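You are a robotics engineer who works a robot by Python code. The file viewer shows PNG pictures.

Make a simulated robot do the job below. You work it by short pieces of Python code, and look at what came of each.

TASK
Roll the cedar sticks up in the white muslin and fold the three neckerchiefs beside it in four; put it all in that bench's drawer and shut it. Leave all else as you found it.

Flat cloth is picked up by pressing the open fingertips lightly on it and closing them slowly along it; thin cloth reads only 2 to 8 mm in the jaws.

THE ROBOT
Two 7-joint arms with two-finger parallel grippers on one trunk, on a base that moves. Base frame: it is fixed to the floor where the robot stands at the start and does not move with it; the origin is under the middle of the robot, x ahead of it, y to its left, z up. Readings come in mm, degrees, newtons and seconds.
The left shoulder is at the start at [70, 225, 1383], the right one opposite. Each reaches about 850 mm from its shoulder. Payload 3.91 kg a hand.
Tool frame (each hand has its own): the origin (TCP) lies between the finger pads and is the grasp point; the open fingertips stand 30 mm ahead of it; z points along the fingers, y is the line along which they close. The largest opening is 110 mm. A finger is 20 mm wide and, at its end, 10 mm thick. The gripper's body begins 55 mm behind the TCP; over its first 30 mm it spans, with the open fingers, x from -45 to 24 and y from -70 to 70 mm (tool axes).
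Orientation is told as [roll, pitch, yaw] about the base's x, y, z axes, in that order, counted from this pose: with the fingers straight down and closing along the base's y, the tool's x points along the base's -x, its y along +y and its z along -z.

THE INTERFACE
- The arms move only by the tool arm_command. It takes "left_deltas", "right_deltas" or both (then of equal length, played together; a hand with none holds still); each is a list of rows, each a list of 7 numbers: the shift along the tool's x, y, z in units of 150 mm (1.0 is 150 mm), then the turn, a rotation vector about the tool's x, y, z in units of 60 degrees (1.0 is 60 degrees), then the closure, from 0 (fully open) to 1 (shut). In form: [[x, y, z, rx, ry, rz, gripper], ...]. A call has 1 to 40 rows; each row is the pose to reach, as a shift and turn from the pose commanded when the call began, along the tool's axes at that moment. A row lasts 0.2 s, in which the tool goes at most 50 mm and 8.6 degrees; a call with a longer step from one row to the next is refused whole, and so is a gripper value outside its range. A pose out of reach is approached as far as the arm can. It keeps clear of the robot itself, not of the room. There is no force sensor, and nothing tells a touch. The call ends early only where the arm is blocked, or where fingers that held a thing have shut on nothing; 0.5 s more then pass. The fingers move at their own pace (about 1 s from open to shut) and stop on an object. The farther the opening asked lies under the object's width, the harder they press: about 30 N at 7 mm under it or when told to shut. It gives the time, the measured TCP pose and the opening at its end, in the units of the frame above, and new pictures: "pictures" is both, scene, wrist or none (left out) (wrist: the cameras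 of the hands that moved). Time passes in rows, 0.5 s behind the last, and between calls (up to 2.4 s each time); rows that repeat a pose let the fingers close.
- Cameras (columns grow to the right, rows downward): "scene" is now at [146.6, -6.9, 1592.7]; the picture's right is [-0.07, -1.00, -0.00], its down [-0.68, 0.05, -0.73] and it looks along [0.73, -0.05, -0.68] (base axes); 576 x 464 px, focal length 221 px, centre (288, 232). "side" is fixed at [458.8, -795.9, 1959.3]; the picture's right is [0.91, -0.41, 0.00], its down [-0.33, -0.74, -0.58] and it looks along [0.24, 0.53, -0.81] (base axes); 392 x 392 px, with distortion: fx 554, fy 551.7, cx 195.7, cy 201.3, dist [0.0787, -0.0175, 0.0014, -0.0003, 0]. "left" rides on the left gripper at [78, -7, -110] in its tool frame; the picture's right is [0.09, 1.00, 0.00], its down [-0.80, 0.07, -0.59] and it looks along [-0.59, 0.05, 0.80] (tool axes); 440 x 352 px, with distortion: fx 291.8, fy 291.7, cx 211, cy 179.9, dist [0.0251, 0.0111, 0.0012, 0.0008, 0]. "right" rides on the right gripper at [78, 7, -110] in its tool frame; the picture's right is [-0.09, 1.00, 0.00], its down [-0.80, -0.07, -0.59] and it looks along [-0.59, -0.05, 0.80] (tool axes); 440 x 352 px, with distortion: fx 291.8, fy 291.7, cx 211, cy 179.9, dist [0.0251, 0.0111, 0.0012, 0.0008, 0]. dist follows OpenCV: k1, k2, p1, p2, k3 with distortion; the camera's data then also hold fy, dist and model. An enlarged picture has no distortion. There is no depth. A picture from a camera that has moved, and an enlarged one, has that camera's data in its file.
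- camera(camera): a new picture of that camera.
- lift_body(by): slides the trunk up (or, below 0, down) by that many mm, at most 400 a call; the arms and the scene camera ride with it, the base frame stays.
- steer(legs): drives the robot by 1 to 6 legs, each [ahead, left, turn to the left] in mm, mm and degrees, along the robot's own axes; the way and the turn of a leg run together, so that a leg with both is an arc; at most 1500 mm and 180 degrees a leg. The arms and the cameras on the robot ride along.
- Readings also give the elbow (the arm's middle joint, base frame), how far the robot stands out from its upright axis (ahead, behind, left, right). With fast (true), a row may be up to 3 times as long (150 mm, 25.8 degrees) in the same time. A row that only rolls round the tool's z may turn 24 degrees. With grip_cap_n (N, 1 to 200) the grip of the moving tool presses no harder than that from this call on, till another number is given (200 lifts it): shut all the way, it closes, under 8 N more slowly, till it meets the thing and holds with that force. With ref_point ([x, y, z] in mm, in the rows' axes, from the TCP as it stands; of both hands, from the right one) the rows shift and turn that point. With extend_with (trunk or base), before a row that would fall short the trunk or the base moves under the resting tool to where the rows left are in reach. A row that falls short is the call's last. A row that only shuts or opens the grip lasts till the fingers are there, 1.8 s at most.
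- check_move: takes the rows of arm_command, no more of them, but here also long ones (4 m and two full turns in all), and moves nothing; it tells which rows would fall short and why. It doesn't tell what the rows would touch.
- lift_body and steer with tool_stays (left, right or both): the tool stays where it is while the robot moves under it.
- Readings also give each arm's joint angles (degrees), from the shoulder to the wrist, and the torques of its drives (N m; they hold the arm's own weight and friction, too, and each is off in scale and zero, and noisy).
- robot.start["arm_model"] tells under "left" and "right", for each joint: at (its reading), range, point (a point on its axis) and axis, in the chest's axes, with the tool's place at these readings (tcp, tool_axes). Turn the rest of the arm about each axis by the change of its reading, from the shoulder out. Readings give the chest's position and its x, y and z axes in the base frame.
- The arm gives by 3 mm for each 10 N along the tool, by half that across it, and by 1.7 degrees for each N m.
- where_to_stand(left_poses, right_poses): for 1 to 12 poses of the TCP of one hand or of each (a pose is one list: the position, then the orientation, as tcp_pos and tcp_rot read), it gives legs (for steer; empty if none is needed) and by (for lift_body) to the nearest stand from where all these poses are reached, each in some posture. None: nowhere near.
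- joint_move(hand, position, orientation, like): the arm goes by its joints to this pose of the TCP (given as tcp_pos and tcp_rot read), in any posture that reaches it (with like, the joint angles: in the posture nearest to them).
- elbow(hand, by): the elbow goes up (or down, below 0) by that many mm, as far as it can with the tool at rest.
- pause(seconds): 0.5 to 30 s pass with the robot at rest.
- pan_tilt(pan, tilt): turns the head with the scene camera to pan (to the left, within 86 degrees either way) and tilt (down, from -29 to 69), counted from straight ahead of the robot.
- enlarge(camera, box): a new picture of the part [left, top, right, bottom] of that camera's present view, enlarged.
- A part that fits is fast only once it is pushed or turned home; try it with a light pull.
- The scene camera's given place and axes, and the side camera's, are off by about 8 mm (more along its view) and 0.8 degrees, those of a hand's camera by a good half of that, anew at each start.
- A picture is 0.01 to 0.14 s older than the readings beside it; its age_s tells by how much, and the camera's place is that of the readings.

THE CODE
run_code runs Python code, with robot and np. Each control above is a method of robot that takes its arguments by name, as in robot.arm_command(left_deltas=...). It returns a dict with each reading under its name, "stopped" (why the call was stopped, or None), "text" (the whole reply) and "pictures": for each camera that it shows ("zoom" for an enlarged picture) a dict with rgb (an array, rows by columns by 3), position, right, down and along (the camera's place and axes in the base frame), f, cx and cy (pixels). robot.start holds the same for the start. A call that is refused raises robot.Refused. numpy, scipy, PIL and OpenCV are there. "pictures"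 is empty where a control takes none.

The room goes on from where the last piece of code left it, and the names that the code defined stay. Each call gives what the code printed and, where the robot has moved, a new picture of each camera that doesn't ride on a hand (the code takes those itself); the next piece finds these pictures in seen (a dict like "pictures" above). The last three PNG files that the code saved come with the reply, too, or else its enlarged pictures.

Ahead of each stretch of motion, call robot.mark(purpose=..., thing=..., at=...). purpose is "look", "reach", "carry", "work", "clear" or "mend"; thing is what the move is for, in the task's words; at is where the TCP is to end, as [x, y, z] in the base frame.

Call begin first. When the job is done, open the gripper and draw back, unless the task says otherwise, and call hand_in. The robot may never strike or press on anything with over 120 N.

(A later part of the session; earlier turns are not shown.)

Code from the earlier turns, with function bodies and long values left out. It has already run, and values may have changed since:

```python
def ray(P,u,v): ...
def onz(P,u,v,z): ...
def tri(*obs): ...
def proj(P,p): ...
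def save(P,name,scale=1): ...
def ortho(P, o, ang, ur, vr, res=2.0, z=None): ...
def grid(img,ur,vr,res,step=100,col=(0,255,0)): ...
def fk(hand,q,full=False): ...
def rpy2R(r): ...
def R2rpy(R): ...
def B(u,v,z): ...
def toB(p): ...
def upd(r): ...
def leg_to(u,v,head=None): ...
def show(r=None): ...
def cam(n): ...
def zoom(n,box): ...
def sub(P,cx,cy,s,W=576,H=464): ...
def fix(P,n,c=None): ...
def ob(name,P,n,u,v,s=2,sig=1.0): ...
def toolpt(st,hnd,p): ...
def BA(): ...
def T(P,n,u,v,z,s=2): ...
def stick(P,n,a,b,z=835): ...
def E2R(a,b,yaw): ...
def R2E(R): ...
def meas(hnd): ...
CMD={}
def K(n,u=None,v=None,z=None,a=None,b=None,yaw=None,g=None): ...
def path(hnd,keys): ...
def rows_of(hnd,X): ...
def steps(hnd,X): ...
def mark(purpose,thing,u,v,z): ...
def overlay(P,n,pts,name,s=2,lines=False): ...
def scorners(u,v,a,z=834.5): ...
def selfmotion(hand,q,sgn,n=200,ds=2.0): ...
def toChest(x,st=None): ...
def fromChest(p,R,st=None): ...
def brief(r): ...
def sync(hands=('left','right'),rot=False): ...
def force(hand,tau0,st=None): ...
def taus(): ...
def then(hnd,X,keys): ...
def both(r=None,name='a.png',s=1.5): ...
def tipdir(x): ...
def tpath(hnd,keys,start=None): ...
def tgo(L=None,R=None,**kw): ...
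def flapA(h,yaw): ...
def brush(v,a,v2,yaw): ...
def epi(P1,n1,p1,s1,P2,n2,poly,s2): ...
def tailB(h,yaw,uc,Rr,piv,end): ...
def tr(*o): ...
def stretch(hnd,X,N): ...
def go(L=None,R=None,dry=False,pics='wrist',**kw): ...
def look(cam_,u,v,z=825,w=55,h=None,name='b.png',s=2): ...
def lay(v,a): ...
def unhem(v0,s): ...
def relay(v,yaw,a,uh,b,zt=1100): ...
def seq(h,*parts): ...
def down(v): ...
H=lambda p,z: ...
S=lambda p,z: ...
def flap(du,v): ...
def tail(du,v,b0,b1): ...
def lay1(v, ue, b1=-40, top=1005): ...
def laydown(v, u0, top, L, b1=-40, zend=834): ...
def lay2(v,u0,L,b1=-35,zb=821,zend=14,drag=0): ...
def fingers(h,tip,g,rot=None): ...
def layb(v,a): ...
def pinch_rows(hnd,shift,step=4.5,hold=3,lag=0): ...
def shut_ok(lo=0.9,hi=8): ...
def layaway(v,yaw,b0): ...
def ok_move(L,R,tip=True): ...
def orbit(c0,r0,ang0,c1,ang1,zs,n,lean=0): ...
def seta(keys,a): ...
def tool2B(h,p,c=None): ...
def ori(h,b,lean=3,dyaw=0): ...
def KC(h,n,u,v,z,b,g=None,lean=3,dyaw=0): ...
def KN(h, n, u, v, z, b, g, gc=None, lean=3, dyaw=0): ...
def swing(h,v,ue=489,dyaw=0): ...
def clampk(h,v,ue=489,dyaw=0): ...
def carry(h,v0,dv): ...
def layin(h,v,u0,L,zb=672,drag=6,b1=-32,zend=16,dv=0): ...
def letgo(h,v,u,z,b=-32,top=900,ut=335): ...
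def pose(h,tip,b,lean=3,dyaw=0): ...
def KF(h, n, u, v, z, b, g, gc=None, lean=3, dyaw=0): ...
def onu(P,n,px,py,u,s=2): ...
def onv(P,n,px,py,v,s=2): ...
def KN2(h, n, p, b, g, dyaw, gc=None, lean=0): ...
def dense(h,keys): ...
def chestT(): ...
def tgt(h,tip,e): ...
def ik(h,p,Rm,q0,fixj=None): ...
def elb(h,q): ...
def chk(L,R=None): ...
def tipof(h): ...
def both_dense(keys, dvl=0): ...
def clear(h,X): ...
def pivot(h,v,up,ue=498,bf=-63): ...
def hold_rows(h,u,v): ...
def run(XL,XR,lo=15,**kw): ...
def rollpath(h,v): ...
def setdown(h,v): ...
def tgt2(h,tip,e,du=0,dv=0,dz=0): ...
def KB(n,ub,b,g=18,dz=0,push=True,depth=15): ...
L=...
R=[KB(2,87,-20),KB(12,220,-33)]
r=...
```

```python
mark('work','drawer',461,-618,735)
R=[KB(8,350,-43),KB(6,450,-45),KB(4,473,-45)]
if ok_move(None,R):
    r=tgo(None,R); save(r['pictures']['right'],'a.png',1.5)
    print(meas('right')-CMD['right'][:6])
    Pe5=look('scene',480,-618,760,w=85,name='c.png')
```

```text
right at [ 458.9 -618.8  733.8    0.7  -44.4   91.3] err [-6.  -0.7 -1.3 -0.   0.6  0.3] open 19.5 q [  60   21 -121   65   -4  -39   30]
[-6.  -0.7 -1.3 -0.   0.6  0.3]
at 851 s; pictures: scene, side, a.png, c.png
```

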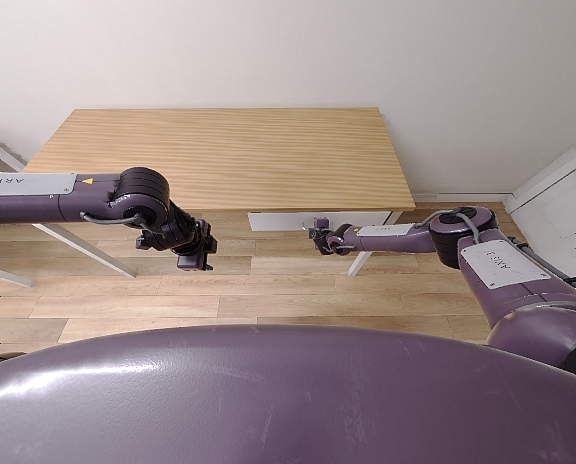

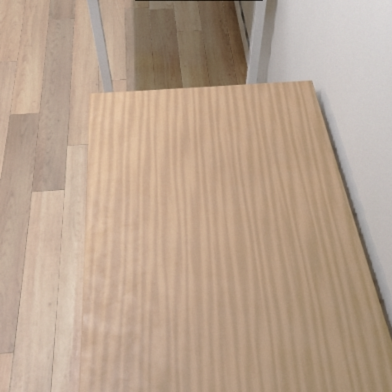

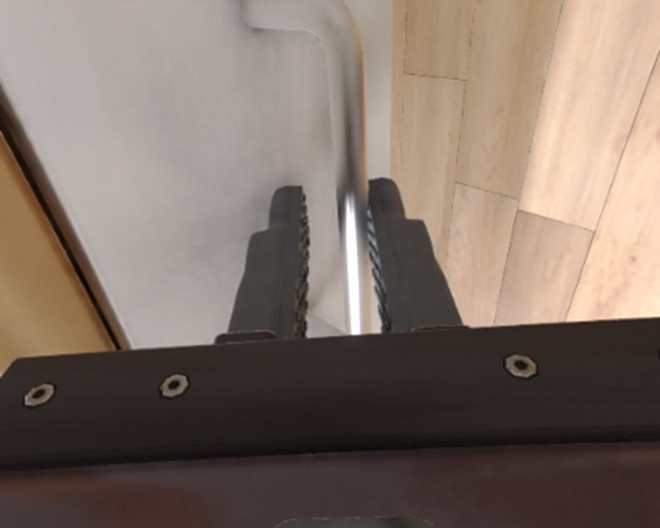

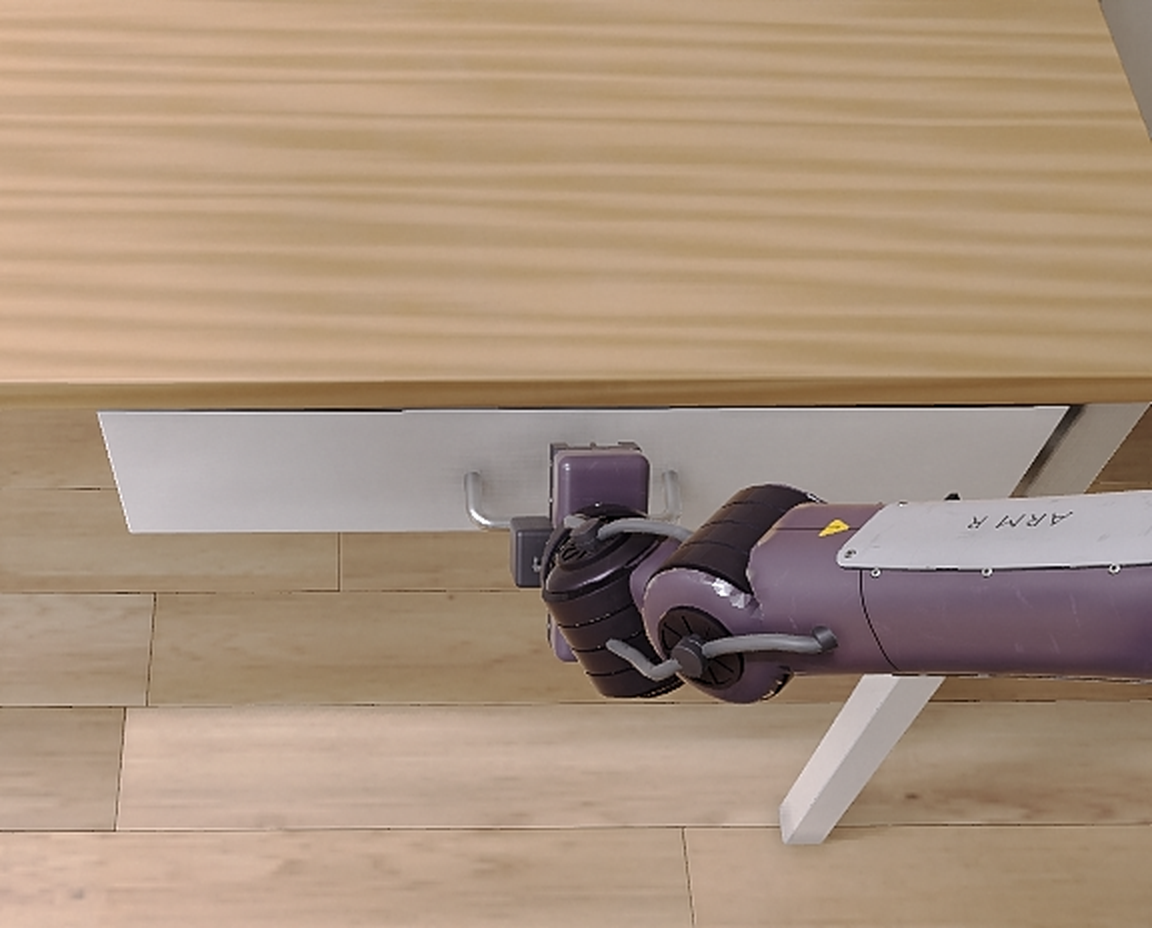

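```python
mark('clear','drawer handle',270,-640,880)
R=[KB(2,465.5,-45,24,push=False,depth=13),KB(2,465.5,-45,26,push=False,depth=-22),KC('right',3,390,-624,795,-38,60,lean=0),KC('right',4,290,-640,860,-22,110,lean=0)]
L=[K(11,g=110)]
if ok_move(L,R):
    r=tgo(L,R); show()
    Pe6=look('scene',480,-618,760,w=70,name='c.png')
    for p,n in [((497,-558,722),0)]: pass
    overlay(Pe6,'scene',[(497,-558,722),(497,-678,722),(465,-618,722),(497,-342,661),(497,-895,661)],'c.png',2)
    save(cam('scene'),'a.png',2)
```

```text
left at [ 243.4 -290.5  959.8   -0.3  -12.2  -90. ] err [-0.3 -0.5  0.5 -0.3 -0.2 -0. ] open 109.2 q [ 103   57 -122  132  -65  -20   70]
right at [ 277.9 -640.6  889.1   -0.2  -22.3   90. ] err [-0.9 -0.6  1.3 -0.2 -0.3  0. ] open 109.9 q [ 66  47 -97 119 -65 -46  63]
left [ 243.4 -290.5  959.8] [ 12.2  -0.3 -90. ] open 109.2 q [ 103.   57. -122.  132.  -65.  -20.   70.] elb [ 117.  -30. 1323.]
right [ 277.9 -640.6  889.1] [-22.3   0.2  90. ] open 109.9 q [ 66.  47. -97. 119. -65. -46.  63.] elb [ 141. -928. 1203.]
t 854.0 base [-133.5 -499.2] -19.4 chest z 1292.9 stopped None
at 854 s; pictures: scene, side, c.png, a.png
```

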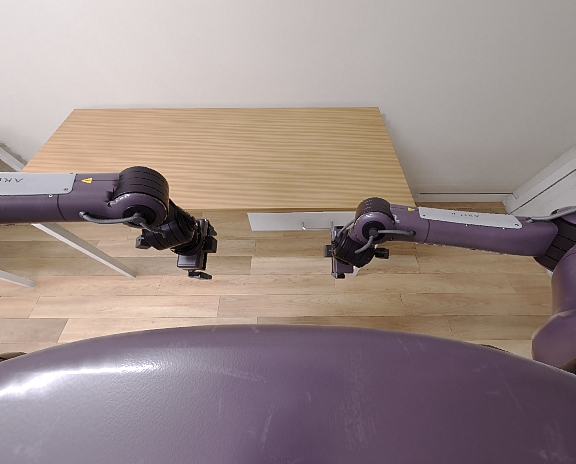

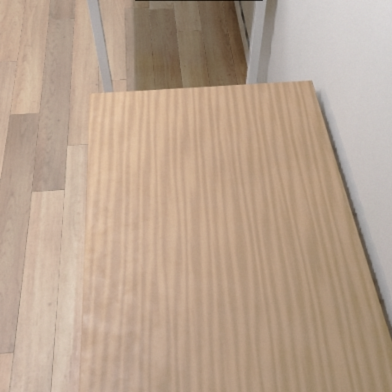

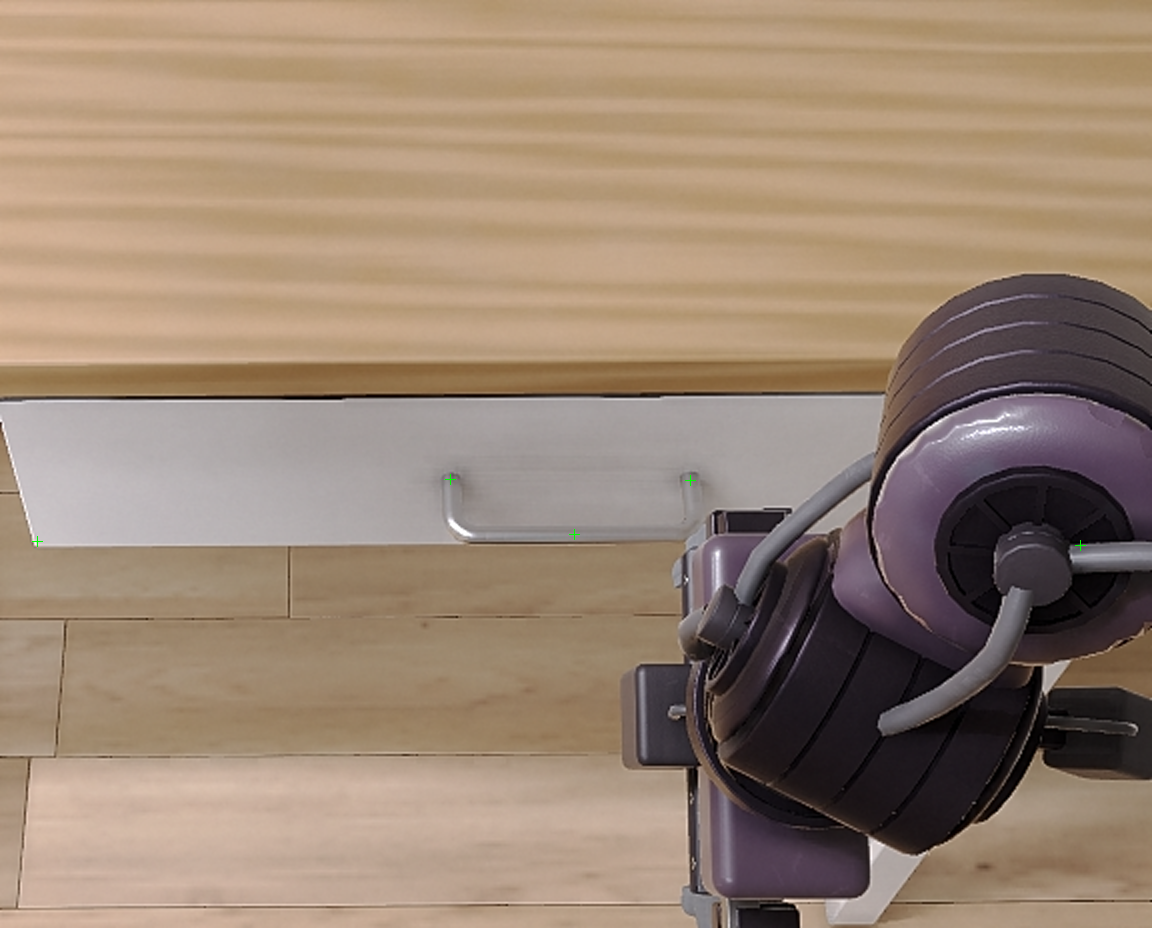

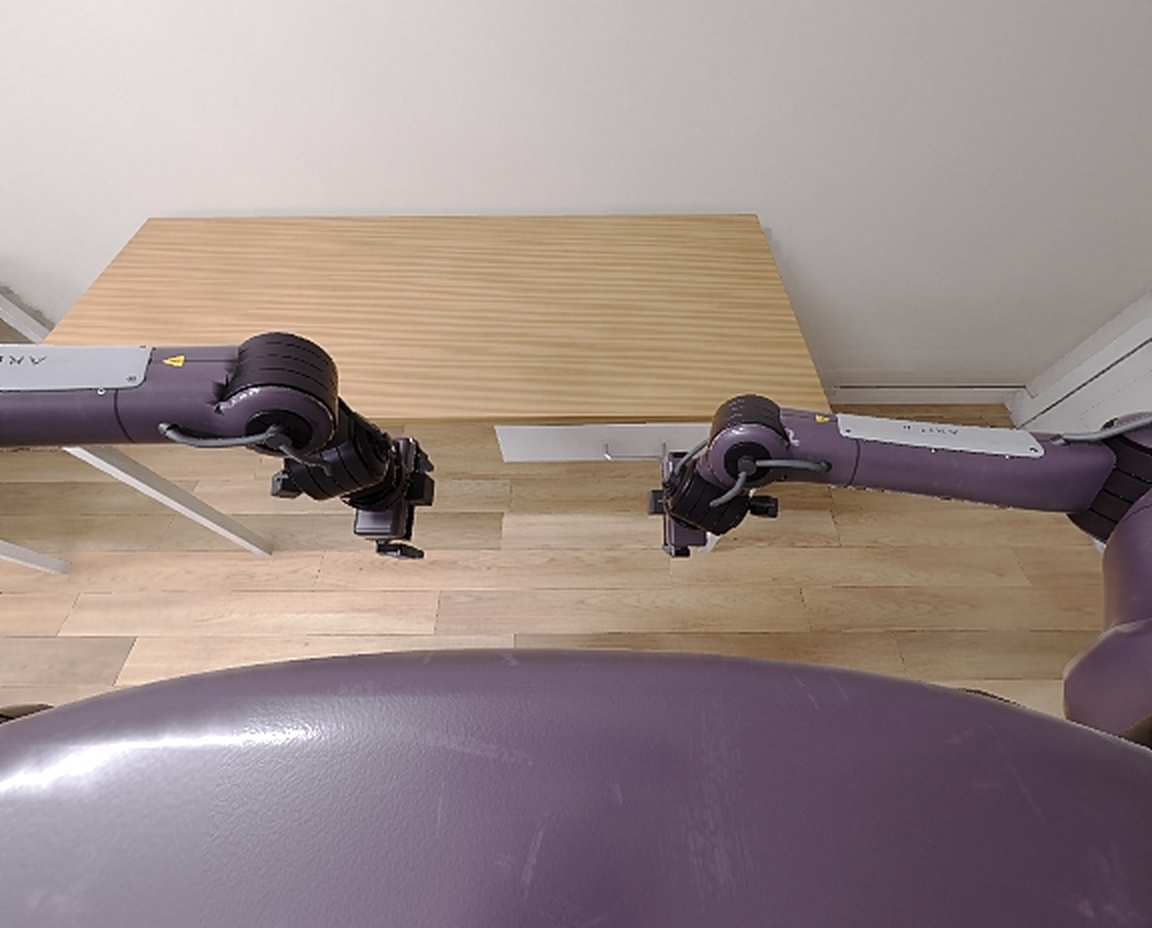

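Request:
hand_in()

```text
Handed in.
```

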